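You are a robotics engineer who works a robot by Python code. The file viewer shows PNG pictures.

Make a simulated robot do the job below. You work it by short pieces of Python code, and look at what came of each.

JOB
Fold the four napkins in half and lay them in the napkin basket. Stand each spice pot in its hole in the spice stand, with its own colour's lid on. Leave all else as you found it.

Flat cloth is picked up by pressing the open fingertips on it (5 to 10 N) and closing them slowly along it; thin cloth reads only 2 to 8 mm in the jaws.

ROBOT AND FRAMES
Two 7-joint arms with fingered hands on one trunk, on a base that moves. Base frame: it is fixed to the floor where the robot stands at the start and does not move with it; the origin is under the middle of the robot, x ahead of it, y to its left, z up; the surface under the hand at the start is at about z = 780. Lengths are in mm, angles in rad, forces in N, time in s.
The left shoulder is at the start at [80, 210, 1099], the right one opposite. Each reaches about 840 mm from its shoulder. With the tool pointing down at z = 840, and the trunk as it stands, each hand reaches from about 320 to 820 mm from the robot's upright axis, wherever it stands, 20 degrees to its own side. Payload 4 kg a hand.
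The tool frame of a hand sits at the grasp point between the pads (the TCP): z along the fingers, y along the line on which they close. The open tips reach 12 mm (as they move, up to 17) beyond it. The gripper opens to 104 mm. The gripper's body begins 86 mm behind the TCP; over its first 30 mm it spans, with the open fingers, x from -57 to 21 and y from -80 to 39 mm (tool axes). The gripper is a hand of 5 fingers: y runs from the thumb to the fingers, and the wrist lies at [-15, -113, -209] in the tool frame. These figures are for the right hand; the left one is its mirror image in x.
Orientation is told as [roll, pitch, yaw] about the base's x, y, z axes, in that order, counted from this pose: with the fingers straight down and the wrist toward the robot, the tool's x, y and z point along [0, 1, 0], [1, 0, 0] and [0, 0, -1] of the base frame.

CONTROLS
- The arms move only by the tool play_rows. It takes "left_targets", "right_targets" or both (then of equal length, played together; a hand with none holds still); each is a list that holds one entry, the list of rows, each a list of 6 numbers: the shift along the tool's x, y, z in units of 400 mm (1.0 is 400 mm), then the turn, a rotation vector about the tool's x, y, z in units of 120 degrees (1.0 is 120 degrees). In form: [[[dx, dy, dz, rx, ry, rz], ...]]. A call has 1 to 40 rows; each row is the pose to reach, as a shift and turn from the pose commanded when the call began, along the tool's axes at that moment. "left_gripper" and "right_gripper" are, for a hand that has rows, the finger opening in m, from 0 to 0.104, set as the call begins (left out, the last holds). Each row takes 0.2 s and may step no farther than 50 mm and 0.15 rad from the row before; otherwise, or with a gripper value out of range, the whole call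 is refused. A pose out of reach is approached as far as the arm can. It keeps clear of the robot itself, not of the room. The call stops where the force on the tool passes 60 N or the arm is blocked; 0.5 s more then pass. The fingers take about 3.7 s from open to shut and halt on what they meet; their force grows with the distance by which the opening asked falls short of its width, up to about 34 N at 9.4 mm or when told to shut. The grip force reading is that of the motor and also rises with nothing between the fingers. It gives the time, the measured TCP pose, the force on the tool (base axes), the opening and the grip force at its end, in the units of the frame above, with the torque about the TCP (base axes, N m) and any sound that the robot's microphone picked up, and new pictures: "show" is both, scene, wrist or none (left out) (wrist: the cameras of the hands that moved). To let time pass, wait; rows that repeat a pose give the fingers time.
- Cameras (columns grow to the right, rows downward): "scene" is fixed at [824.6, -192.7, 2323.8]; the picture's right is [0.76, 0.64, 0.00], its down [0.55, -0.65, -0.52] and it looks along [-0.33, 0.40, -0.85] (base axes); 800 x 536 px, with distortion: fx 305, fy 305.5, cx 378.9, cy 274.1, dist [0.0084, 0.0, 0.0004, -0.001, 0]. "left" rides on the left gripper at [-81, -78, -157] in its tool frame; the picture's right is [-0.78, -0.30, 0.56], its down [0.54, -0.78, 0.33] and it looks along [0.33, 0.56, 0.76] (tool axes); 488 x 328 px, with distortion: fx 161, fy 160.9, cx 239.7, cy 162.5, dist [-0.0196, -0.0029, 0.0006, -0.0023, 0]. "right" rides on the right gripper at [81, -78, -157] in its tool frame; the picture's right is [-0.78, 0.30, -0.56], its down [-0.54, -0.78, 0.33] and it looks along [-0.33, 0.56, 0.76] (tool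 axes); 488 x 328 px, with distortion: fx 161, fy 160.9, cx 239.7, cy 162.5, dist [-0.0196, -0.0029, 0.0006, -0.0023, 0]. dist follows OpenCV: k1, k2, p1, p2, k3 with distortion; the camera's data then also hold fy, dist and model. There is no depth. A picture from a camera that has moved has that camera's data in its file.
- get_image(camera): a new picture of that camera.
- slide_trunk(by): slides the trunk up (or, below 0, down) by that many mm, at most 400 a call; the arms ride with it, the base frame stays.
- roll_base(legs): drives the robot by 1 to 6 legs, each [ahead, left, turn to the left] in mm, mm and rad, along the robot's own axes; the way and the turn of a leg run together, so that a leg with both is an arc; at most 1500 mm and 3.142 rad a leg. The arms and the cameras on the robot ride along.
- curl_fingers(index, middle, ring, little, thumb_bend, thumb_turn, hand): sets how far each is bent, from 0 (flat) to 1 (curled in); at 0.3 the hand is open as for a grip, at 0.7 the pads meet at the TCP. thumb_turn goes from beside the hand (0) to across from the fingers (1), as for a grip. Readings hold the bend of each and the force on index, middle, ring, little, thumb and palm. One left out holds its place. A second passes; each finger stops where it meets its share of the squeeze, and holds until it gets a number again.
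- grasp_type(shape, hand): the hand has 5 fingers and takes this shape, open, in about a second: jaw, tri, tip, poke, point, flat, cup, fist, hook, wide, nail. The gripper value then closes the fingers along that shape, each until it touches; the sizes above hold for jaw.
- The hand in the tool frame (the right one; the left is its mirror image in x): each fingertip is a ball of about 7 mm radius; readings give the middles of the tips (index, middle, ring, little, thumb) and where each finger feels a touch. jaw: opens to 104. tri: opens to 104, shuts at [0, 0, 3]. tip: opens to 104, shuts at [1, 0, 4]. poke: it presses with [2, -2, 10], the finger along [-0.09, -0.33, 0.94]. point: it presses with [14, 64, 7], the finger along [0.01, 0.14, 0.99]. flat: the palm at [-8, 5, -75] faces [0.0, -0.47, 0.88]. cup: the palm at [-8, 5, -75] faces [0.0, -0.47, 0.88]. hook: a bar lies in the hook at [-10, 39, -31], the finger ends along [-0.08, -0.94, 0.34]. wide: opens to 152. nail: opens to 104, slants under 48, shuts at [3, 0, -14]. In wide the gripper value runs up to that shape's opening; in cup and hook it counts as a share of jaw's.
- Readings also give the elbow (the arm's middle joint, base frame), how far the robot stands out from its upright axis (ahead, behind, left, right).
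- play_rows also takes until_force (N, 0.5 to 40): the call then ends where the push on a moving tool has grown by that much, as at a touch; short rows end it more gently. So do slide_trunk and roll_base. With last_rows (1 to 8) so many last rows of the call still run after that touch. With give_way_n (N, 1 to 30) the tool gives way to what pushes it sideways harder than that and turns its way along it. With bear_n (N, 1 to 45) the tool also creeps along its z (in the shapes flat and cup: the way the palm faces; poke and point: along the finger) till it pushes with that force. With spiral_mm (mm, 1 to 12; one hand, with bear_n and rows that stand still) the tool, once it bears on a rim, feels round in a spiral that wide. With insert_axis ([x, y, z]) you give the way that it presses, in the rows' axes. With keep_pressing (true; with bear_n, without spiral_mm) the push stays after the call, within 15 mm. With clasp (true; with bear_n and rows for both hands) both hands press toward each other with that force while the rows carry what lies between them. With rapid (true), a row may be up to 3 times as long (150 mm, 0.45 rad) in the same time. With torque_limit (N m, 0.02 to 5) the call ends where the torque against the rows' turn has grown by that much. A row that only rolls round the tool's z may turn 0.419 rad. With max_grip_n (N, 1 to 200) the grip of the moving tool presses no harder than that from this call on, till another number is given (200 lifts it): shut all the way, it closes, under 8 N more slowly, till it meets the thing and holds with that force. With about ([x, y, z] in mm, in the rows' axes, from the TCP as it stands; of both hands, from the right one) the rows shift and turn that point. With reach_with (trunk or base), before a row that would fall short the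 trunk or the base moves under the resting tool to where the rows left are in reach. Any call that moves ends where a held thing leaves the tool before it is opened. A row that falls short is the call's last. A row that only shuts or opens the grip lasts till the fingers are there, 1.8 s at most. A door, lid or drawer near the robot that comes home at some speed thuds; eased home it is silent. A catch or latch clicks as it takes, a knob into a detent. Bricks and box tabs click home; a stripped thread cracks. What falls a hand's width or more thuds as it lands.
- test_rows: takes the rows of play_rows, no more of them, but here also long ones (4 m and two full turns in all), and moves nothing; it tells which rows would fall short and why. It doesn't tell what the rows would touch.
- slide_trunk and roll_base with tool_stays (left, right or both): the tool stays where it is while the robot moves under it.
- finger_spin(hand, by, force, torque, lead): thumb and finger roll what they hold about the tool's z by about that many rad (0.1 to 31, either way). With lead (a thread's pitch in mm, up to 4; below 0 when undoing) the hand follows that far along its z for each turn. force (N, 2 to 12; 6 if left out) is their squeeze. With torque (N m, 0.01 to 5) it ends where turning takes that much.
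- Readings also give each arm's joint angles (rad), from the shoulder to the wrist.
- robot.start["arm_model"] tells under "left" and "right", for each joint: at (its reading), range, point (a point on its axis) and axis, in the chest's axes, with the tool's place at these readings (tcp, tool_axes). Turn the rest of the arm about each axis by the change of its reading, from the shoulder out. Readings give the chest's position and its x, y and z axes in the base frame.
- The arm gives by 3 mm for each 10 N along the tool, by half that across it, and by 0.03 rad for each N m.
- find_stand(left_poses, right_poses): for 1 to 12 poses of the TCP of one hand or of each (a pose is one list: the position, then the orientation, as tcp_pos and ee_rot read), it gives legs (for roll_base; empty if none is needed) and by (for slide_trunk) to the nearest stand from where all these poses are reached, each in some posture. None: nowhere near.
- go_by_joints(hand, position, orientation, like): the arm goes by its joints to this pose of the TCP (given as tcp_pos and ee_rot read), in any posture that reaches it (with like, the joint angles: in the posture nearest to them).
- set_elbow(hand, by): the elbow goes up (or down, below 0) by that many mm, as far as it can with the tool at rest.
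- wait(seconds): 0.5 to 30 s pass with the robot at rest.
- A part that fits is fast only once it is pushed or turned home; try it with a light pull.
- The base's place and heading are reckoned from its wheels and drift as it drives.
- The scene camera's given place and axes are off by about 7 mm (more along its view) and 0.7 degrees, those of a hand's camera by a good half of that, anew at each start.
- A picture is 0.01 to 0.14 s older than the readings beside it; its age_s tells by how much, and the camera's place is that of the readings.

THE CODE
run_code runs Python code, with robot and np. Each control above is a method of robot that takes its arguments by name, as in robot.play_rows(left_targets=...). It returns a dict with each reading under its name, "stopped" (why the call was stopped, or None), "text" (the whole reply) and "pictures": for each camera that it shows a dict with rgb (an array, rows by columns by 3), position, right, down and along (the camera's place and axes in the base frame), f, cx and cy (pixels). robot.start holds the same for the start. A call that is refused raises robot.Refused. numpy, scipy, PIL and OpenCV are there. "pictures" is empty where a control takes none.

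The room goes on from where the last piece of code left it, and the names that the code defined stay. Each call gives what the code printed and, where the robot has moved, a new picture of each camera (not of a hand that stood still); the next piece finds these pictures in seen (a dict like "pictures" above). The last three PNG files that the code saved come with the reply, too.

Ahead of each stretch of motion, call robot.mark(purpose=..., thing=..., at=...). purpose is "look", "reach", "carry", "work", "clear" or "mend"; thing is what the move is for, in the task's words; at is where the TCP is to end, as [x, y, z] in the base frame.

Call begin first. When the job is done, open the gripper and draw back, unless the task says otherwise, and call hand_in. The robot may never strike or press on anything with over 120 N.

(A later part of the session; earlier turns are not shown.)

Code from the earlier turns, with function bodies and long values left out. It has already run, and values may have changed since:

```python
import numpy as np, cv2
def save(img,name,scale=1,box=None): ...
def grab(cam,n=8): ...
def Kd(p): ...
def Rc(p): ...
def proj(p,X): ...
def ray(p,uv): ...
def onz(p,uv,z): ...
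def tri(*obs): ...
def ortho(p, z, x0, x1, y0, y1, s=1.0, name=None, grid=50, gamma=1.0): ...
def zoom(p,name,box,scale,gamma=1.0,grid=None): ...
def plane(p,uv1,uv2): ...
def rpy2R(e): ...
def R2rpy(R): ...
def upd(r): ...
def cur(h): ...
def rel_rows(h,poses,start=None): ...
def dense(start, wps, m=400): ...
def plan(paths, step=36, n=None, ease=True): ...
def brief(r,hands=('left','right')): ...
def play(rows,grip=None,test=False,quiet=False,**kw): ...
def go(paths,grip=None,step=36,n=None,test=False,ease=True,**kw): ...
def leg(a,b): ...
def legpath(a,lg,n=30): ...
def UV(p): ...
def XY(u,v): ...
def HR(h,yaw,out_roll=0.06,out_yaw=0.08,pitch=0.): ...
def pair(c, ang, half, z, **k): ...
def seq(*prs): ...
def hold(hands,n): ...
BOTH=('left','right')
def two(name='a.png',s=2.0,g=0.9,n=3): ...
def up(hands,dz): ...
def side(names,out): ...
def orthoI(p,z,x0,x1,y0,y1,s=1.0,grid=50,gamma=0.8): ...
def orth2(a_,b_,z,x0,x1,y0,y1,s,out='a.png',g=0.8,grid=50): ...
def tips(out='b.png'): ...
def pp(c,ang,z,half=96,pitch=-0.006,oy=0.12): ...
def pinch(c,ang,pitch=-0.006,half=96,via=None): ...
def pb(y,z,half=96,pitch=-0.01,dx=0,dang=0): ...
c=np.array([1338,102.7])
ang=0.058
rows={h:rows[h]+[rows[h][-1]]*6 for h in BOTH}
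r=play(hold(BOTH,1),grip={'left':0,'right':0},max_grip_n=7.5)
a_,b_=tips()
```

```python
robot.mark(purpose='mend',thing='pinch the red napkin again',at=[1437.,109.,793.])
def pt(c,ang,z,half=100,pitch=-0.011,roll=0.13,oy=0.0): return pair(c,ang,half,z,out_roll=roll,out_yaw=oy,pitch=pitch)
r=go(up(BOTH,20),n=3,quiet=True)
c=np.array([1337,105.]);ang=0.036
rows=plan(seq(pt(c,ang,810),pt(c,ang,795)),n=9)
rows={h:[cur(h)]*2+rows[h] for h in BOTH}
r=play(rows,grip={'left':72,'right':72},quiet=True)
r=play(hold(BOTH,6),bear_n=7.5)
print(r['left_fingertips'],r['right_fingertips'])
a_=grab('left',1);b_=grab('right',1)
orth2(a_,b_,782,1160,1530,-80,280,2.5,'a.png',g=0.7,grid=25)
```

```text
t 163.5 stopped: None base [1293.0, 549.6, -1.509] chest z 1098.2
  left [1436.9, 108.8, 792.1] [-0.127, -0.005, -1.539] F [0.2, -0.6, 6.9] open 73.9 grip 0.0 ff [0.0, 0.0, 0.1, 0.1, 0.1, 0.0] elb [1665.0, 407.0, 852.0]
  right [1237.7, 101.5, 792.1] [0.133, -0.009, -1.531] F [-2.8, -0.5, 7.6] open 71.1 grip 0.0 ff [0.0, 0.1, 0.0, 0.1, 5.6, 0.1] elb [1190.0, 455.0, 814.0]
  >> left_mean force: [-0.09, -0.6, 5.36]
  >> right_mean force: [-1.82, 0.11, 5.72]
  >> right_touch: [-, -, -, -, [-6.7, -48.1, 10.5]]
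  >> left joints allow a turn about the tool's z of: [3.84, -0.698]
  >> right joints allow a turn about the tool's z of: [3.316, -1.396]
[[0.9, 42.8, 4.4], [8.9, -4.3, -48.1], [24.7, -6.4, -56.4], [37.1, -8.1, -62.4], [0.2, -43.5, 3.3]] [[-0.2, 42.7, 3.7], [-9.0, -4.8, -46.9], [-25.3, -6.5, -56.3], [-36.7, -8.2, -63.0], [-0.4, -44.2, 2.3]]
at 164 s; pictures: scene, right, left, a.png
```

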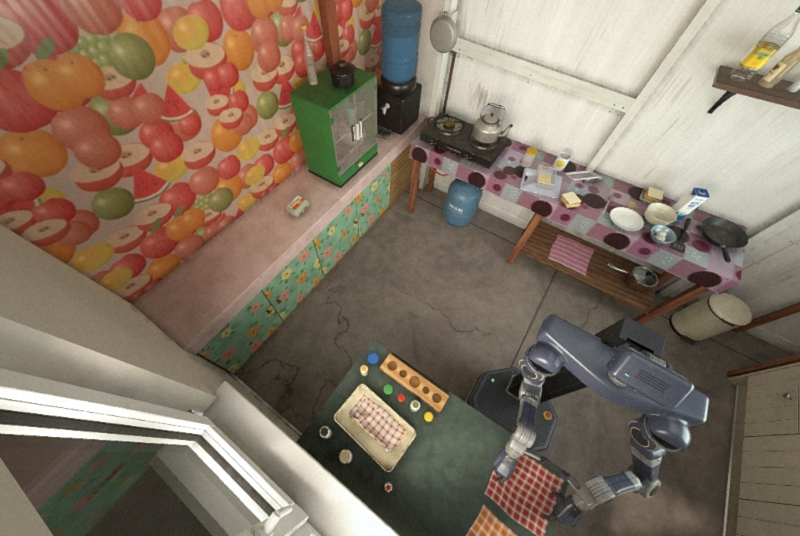

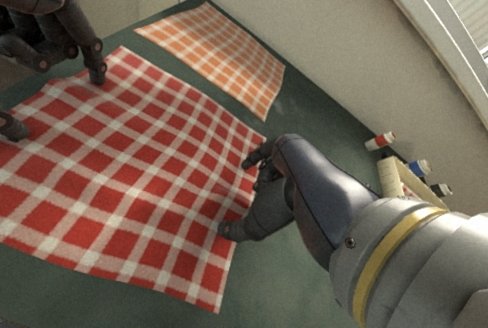

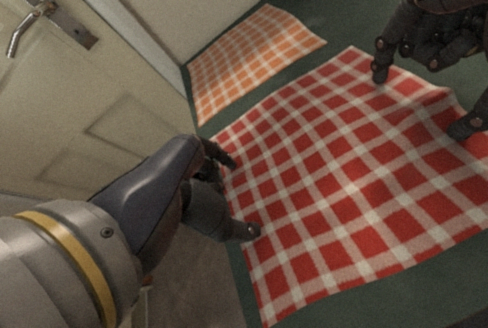

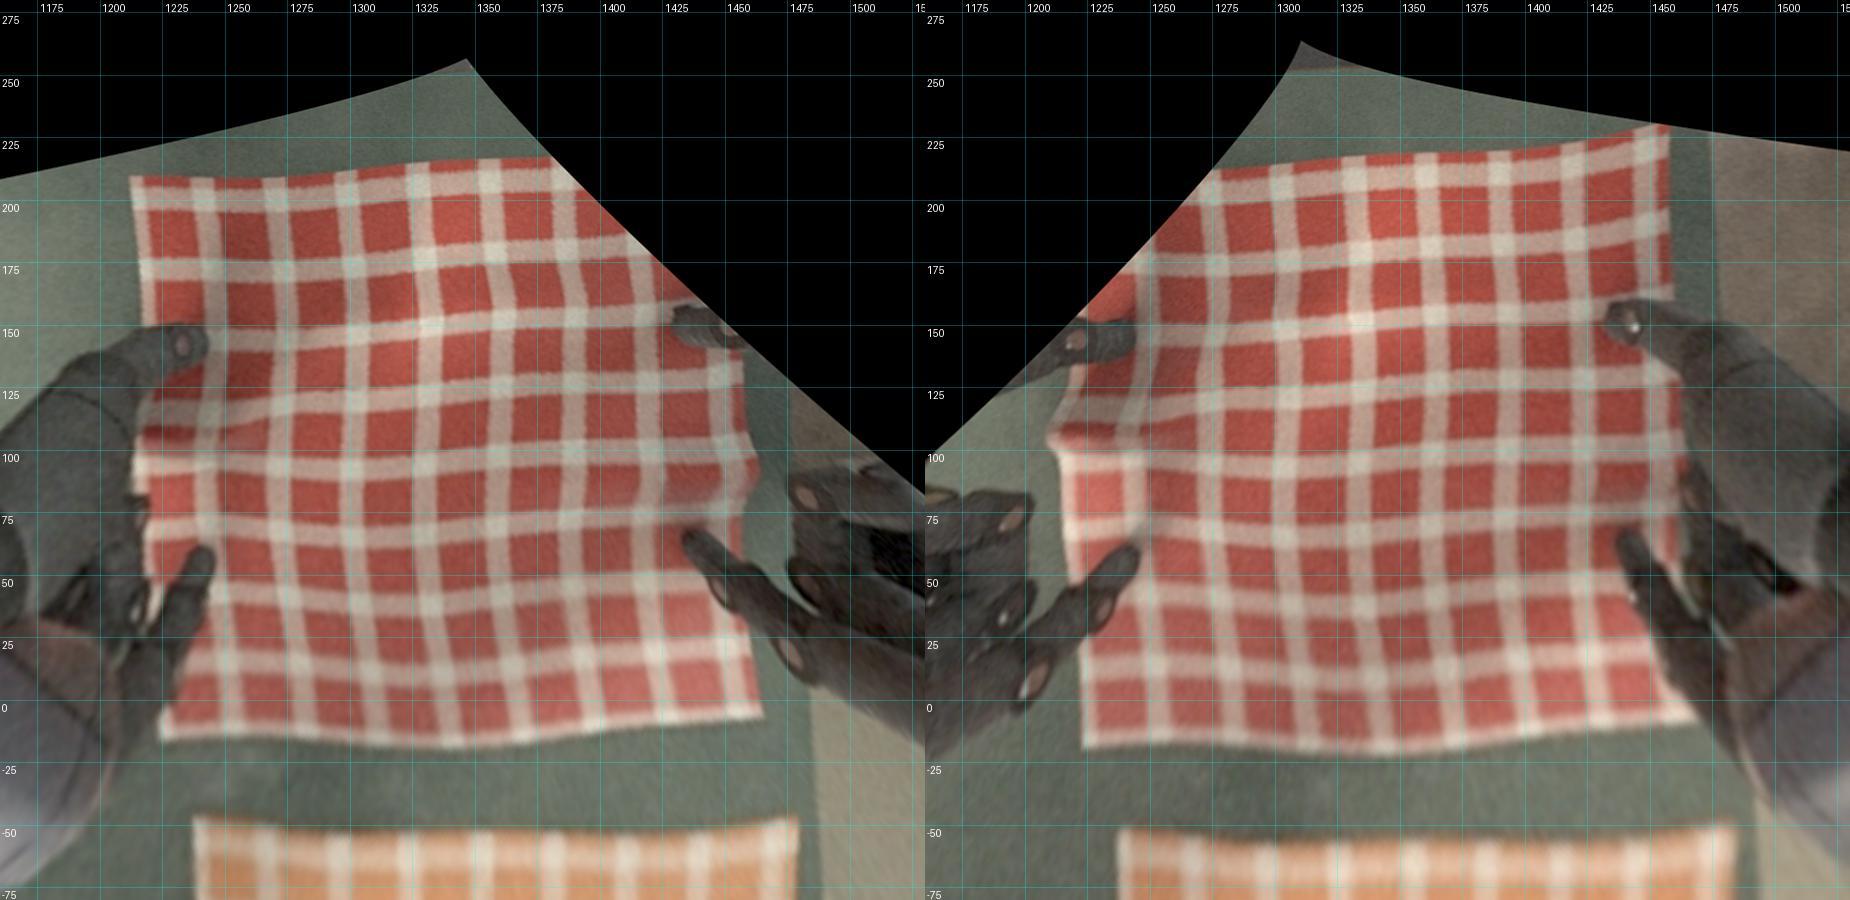

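```python
def repitch(h,dp):
    p,R=cur(h); e=R2rpy(R); e[1]+=dp; return (p,rpy2R(e))
r=play({'left':[repitch('left',0.007)]*4,'right':[repitch('right',0.015)]*4},bear_n=7.5)
print(r['left_wrist_torque'],r['right_wrist_torque'])
robot.mark(purpose='work',thing='pinch the red napkin on its middle line',at=[1437.,109.,792.])
r=play(hold(BOTH,1),grip={'left':0,'right':0},max_grip_n=7.5)
print(r['left_fingertips'],r['right_fingertips'])
a_,b_=tips()
orth2(a_,b_,782,1160,1530,-80,280,2.5,'a.png',g=0.7,grid=25)
```

```text
t 164.4 stopped: None base [1293.0, 549.6, -1.509] chest z 1098.2
  left [1437.0, 108.9, 791.9] [-0.129, -0.002, -1.539] F [-0.1, -0.1, 5.7] open 72.2 grip 0.0 ff [0.0, 0.0, 0.1, 0.0, 0.0, 0.0] elb [1665.0, 406.0, 852.0]
  right [1237.5, 101.6, 791.7] [0.131, 0.0, -1.531] F [-1.7, -0.1, 7.9] open 70.7 grip 0.0 ff [0.1, 0.0, 0.0, 0.1, 4.9, 0.0] elb [1192.0, 453.0, 815.0]
  >> left_mean force: [0.27, -0.4, 6.91]
  >> right_mean force: [-2.23, -0.02, 6.15]
  >> right_touch: [-, -, -, -, [-4.9, -48.2, 11.2]]
  >> left joints allow a turn about the tool's z of: [3.84, -0.698]
  >> right joints allow a turn about the tool's z of: [3.316, -1.396]
[0.35, 0.05, 0.17] [0.15, -0.22, 0.13]
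t 167.2 stopped: None base [1293.0, 549.8, -1.509] chest z 1098.1
  left [1436.0, 110.8, 791.9] [-0.129, 0.0, -1.539] F [0.1, 3.4, 6.3] open 32.2 grip 7.6 ff [0.0, 0.0, 0.1, 0.0, 0.1, 0.0] elb [1664.0, 406.0, 852.0]
  right [1237.7, 103.6, 792.0] [0.133, 0.003, -1.531] F [-0.6, 2.8, 8.7] open 51.9 grip 7.5 ff [0.0, 0.0, 0.1, 0.0, 5.1, 0.0] elb [1193.0, 453.0, 815.0]
  >> left_mean force: [-0.32, 1.26, 6.48]
  >> right_mean force: [-0.72, 0.12, 8.05]
  >> right_touch: [-, -, -, -, [-5.2, -42.6, 11.0]]
  >> left joints allow a turn about the tool's z of: [3.84, -0.698]
  >> right joints allow a turn about the tool's z of: [3.316, -1.396]
[[-0.7, 14.3, 1.6], [7.8, -3.4, -55.8], [23.9, -5.4, -63.5], [36.1, -6.5, -68.5], [-0.9, -24.6, 1.9]] [[0.8, 24.2, 3.3], [-9.2, -2.9, -53.1], [-25.3, -6.9, -60.3], [-35.4, -7.2, -66.2], [-0.1, -40.2, 2.5]]
at 168 s; pictures: scene, right, left, b.png, a.png
```

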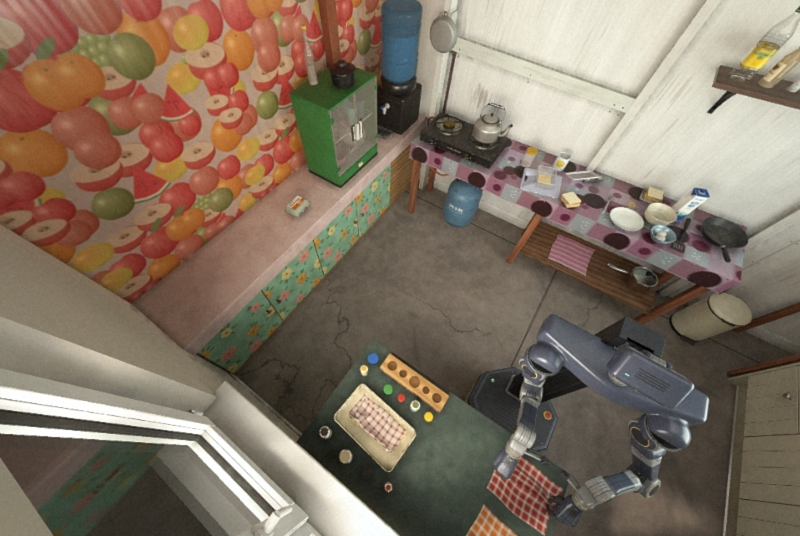

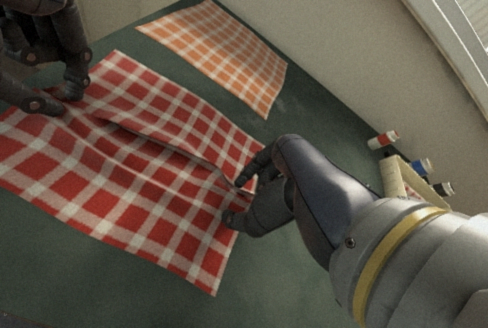

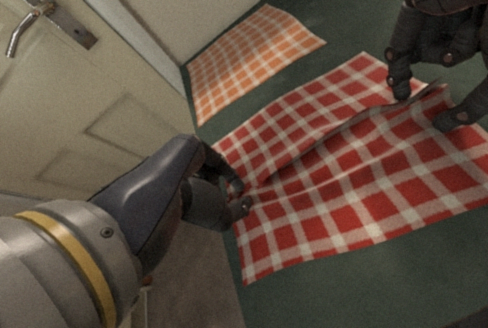

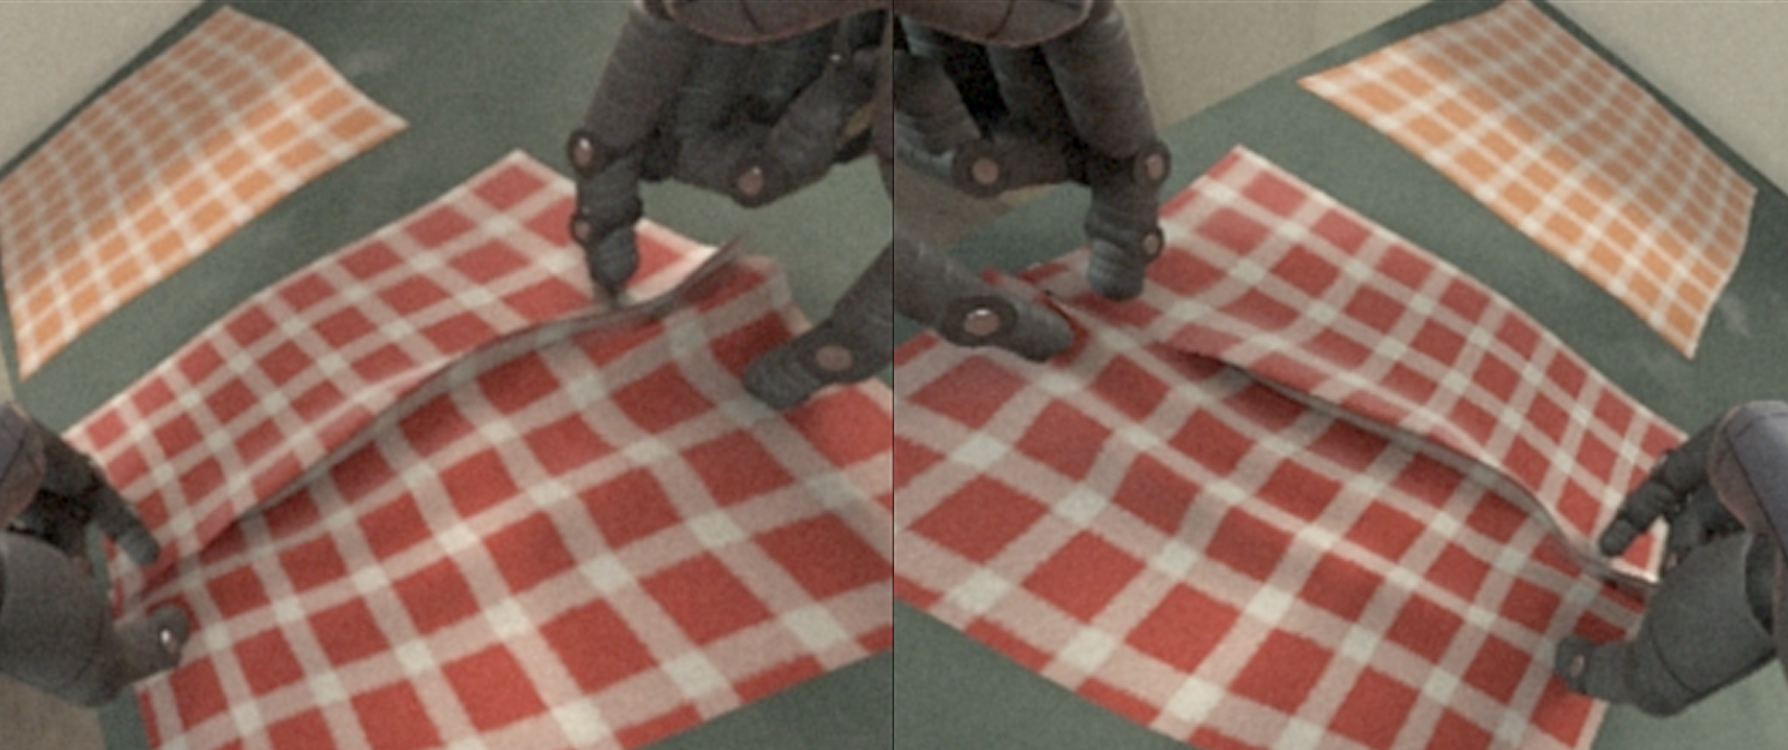

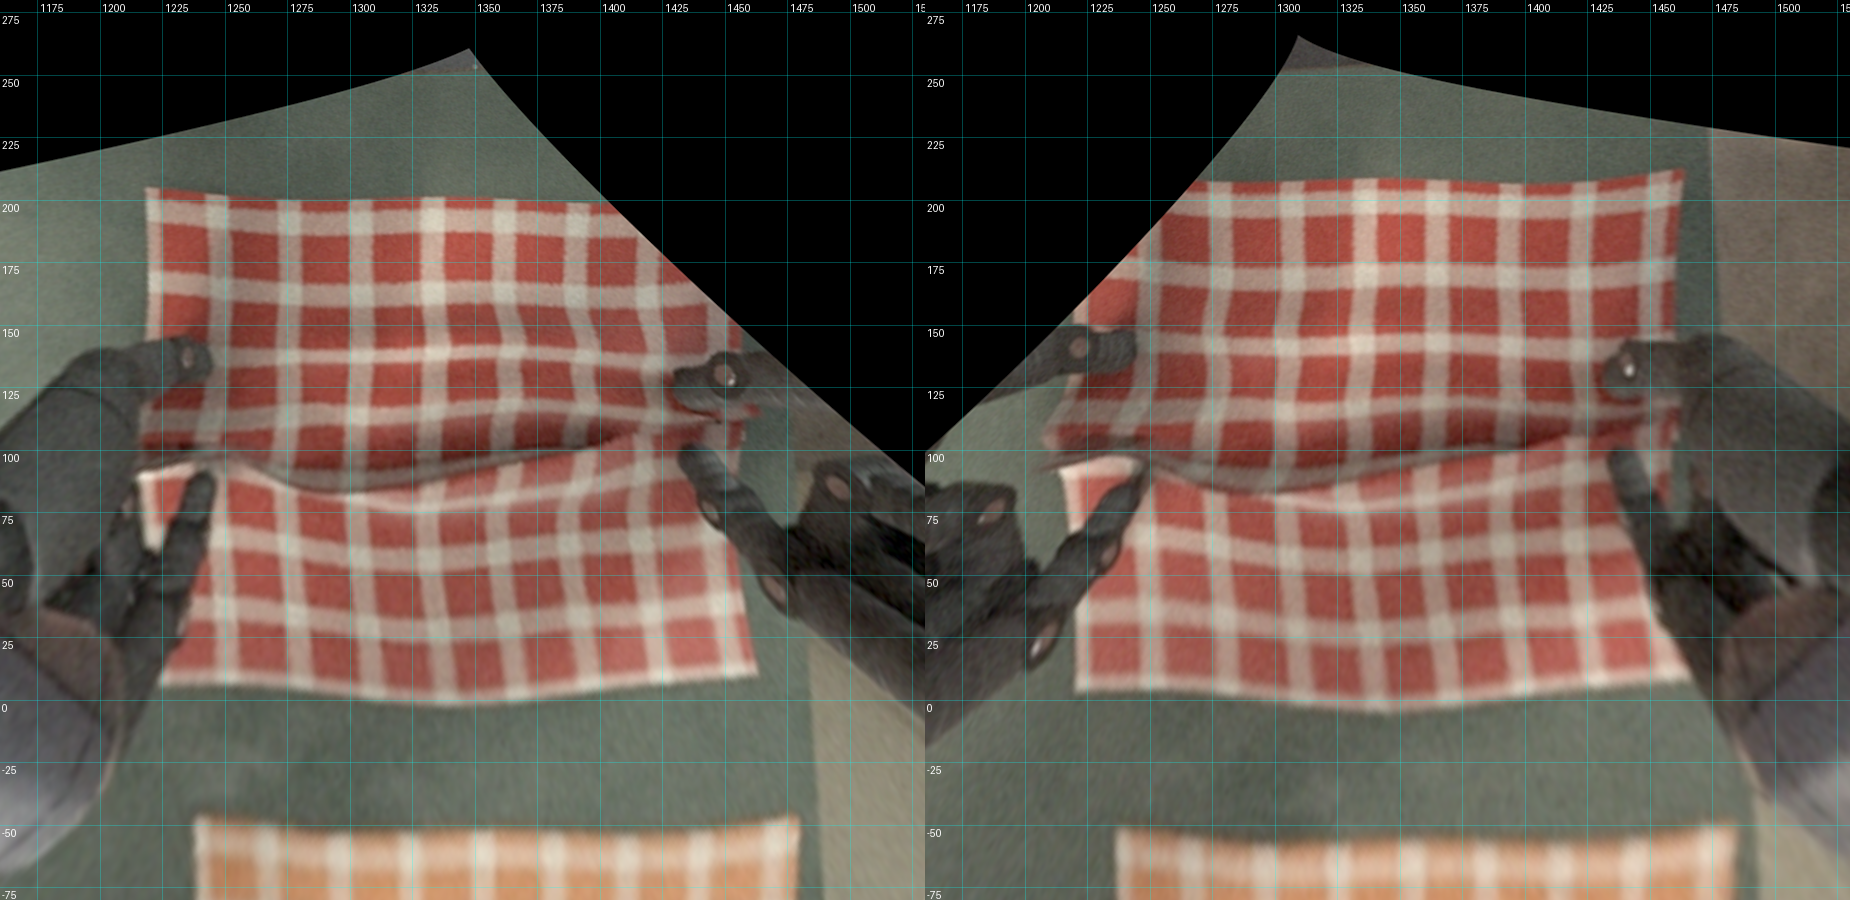

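```python
r=go(up(BOTH,1.3),n=8,grip={'left':0,'right':0},max_grip_n=7.9,ease=False)
print(r['left_fingertips'],r['right_fingertips'])
a_,b_=tips()
orth2(a_,b_,782,1160,1530,-80,280,2.5,'a.png',g=0.7,grid=25)
```

```text
t 170.6 stopped: None base [1293.0, 549.6, -1.509] chest z 1098.1
  left [1435.7, 108.8, 792.2] [-0.131, -0.005, -1.539] F [-1.5, 1.7, 4.7] open 7.4 grip 7.7 ff [0.0, 0.1, 0.0, 0.1, 0.0, 0.0] elb [1664.0, 407.0, 851.0]
  right [1237.8, 102.6, 791.6] [0.133, 0.002, -1.532] F [-2.7, 2.7, 3.1] open 11.8 grip 8.1 ff [0.0, 0.0, 0.0, 0.1, 0.0, 0.0] elb [1192.0, 454.0, 815.0]
  >> left joints allow a turn about the tool's z of: [3.84, -0.698]
  >> right joints allow a turn about the tool's z of: [3.316, -1.396]
[[-2.0, 5.4, 3.1], [7.5, -2.9, -59.6], [24.3, -4.3, -65.9], [36.9, -4.7, -70.7], [-0.9, -9.5, 1.8]] [[2.4, 1.2, 2.6], [-9.4, -3.8, -59.0], [-25.3, -4.2, -65.3], [-36.9, -4.6, -70.2], [0.4, -15.1, 2.0]]
at 171 s; pictures: scene, right, left, b.png, a.png
```

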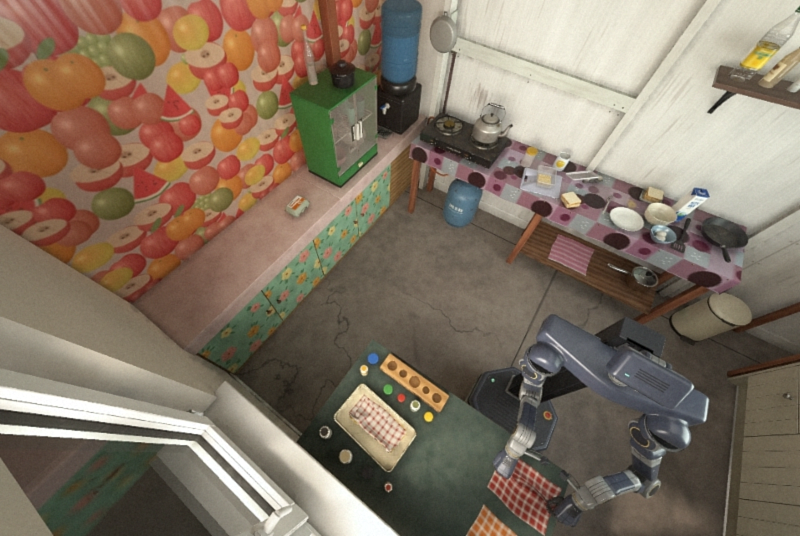

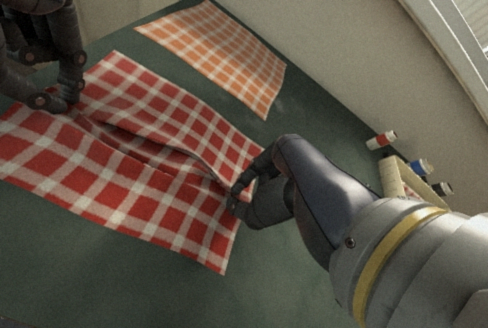

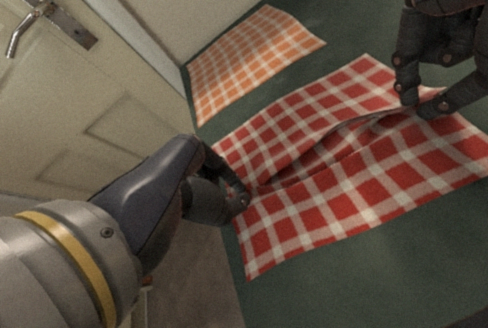

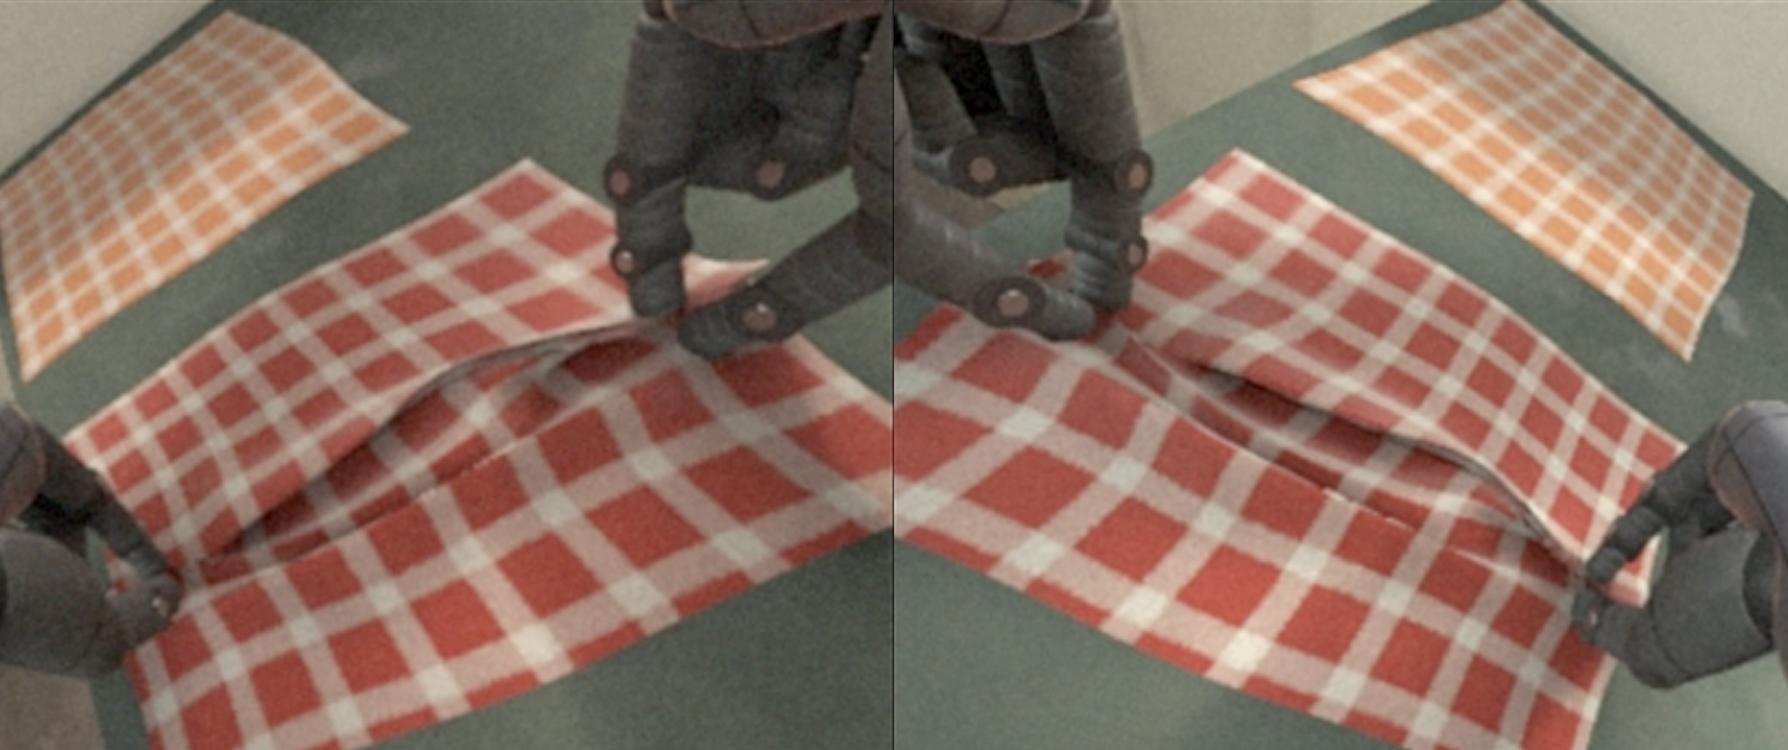

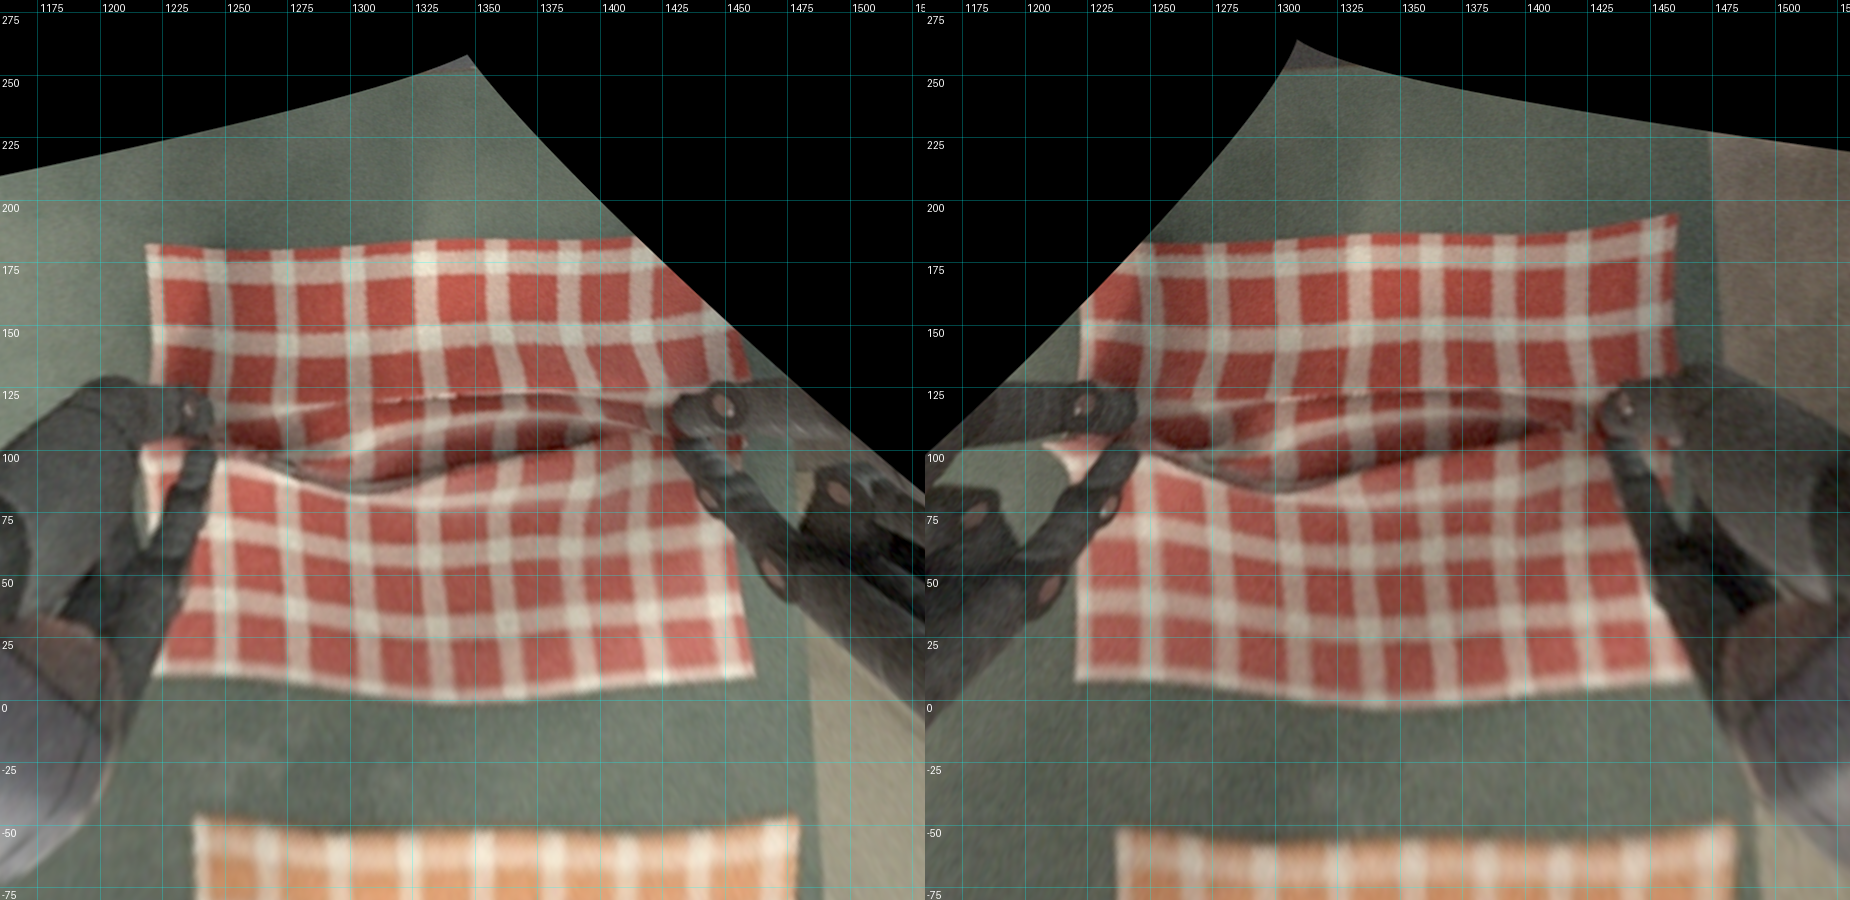

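```python
robot.mark(purpose='work',thing='fold the red napkin: lift it by its middle line',at=[1436.,109.,850.])
r=go(up(BOTH,50),n=7)
print(r['left_fingertips'],r['right_fingertips'])
a_,b_=tips()
orth2(a_,b_,782,1160,1530,-80,280,2.5,'a.png',g=0.7,grid=25)
```

```text
t 173.2 stopped: None base [1293.0, 549.6, -1.509] chest z 1098.1
  left [1436.6, 108.2, 840.8] [-0.129, -0.005, -1.539] F [0.6, -0.5, -0.8] open 6.9 grip 7.6 ff [0.0, 0.1, 0.0, 0.0, 0.0, 0.0] elb [1671.0, 369.0, 871.0]
  right [1237.7, 101.7, 840.1] [0.131, 0.0, -1.531] F [-1.0, 1.1, -0.8] open 3.4 grip 3.6 ff [0.1, 0.0, 0.0, 0.1, 0.1, 0.1] elb [1234.0, 425.0, 835.0]
  >> left joints allow a turn about the tool's z of: [3.84, -0.524]
  >> right joints allow a turn about the tool's z of: [3.316, -1.047]
[[-2.0, 5.4, 3.1], [7.5, -2.9, -59.6], [24.3, -4.3, -65.9], [36.9, -4.7, -70.7], [-1.4, -9.4, 2.1]] [[2.1, 1.6, 3.2], [-8.9, -2.6, -53.8], [-24.7, -5.2, -61.9], [-37.2, -5.9, -67.7], [0.0, -12.5, 2.0]]
at 173 s; pictures: scene, right, left, b.png, a.png
```

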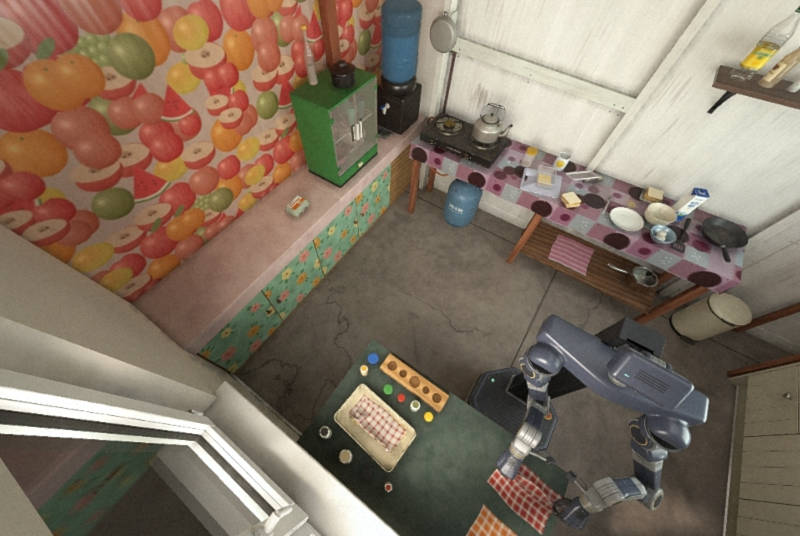

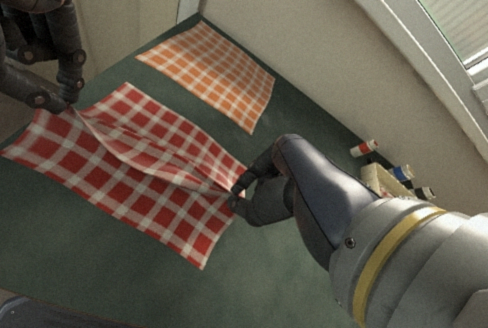

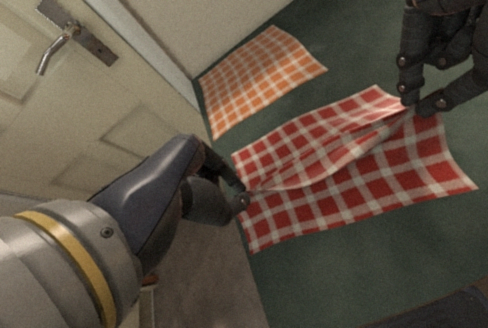

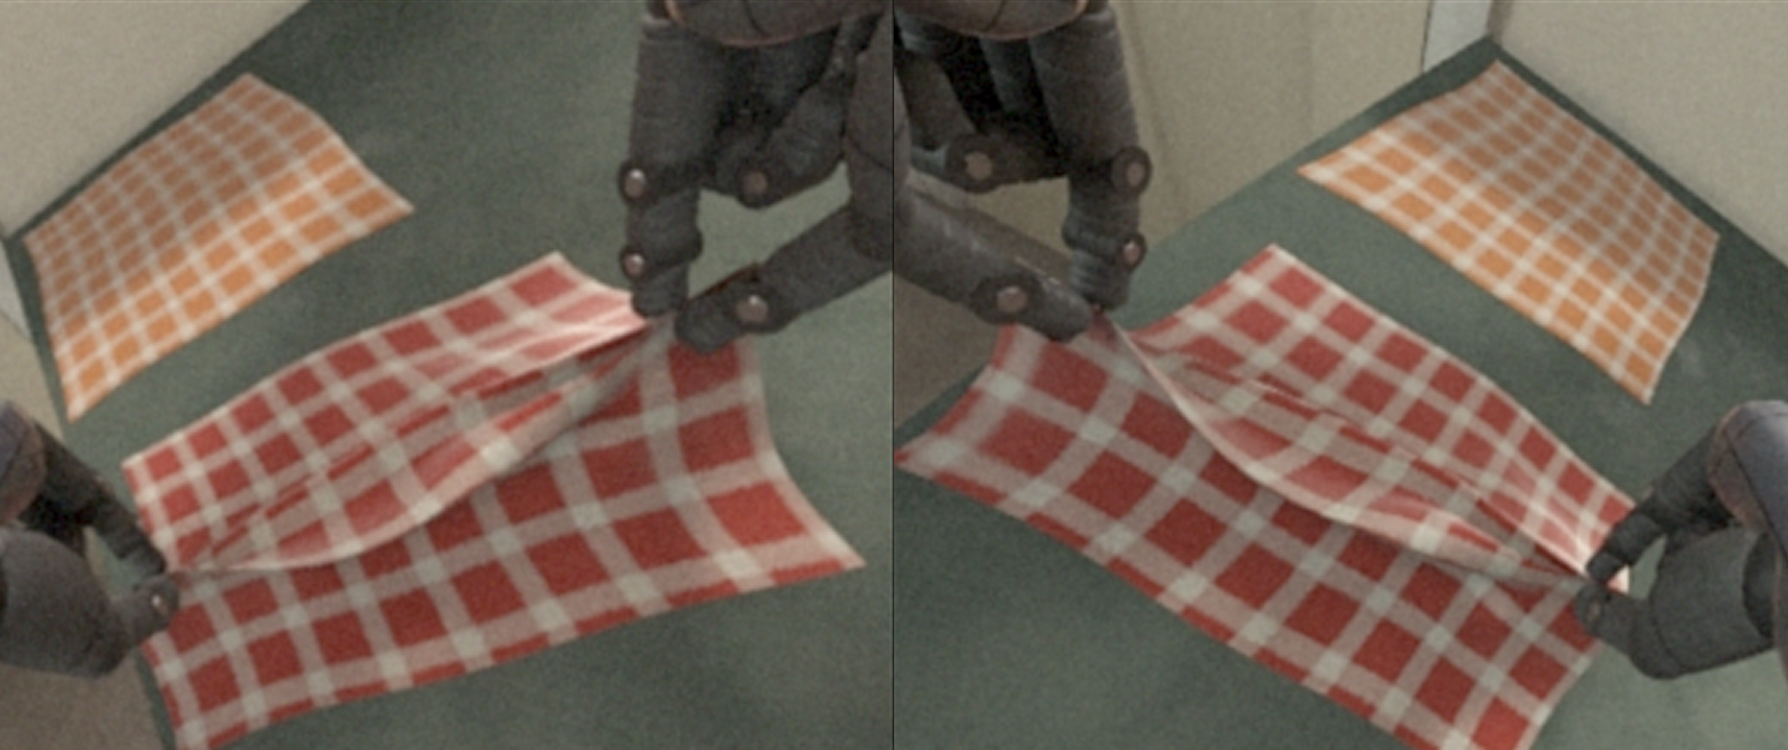

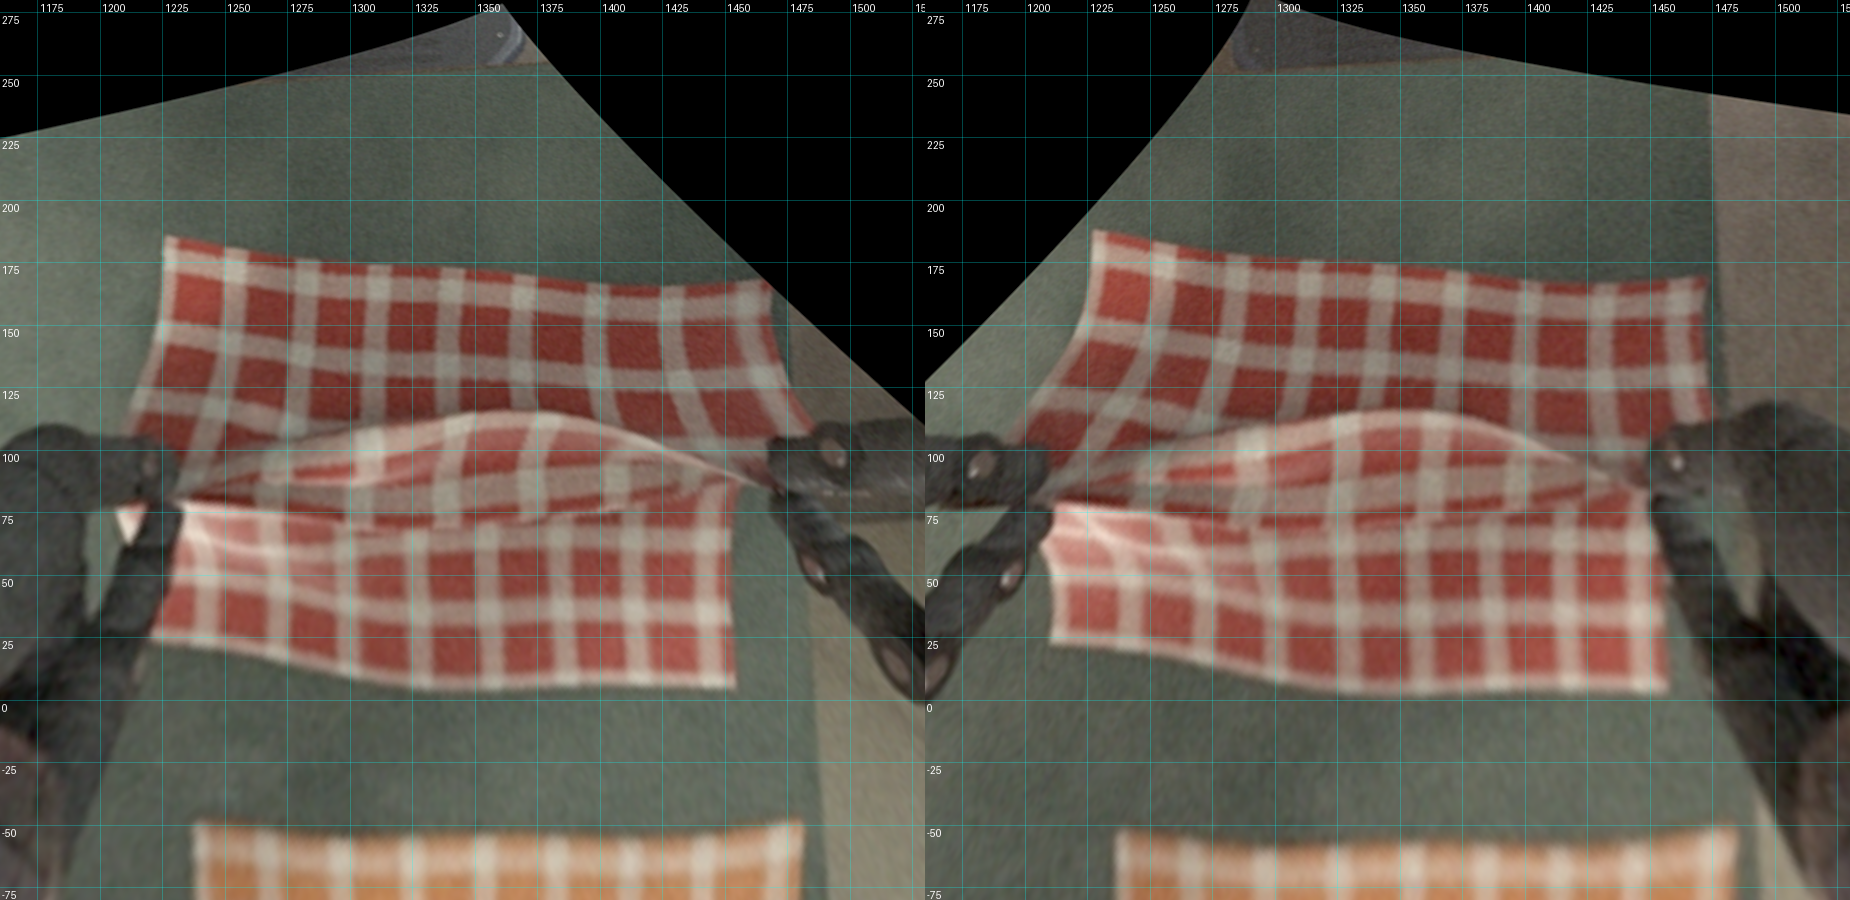

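```python
robot.mark(purpose='mend',thing='set the red napkin down and draw it flat',at=[1437.,205.,793.])
r=go(up(BOTH,-28),n=4,quiet=True)
r=play(hold(BOTH,1),grip={'left':22,'right':22},quiet=True)
r=go(up(BOTH,26),n=3,quiet=True)
a_,b_=tips()
orth2(a_,b_,782,1160,1530,-80,280,2.5,'a.png',g=0.7,grid=25)
```

```text
at 177 s; pictures: scene, right, left, b.png, a.png
```

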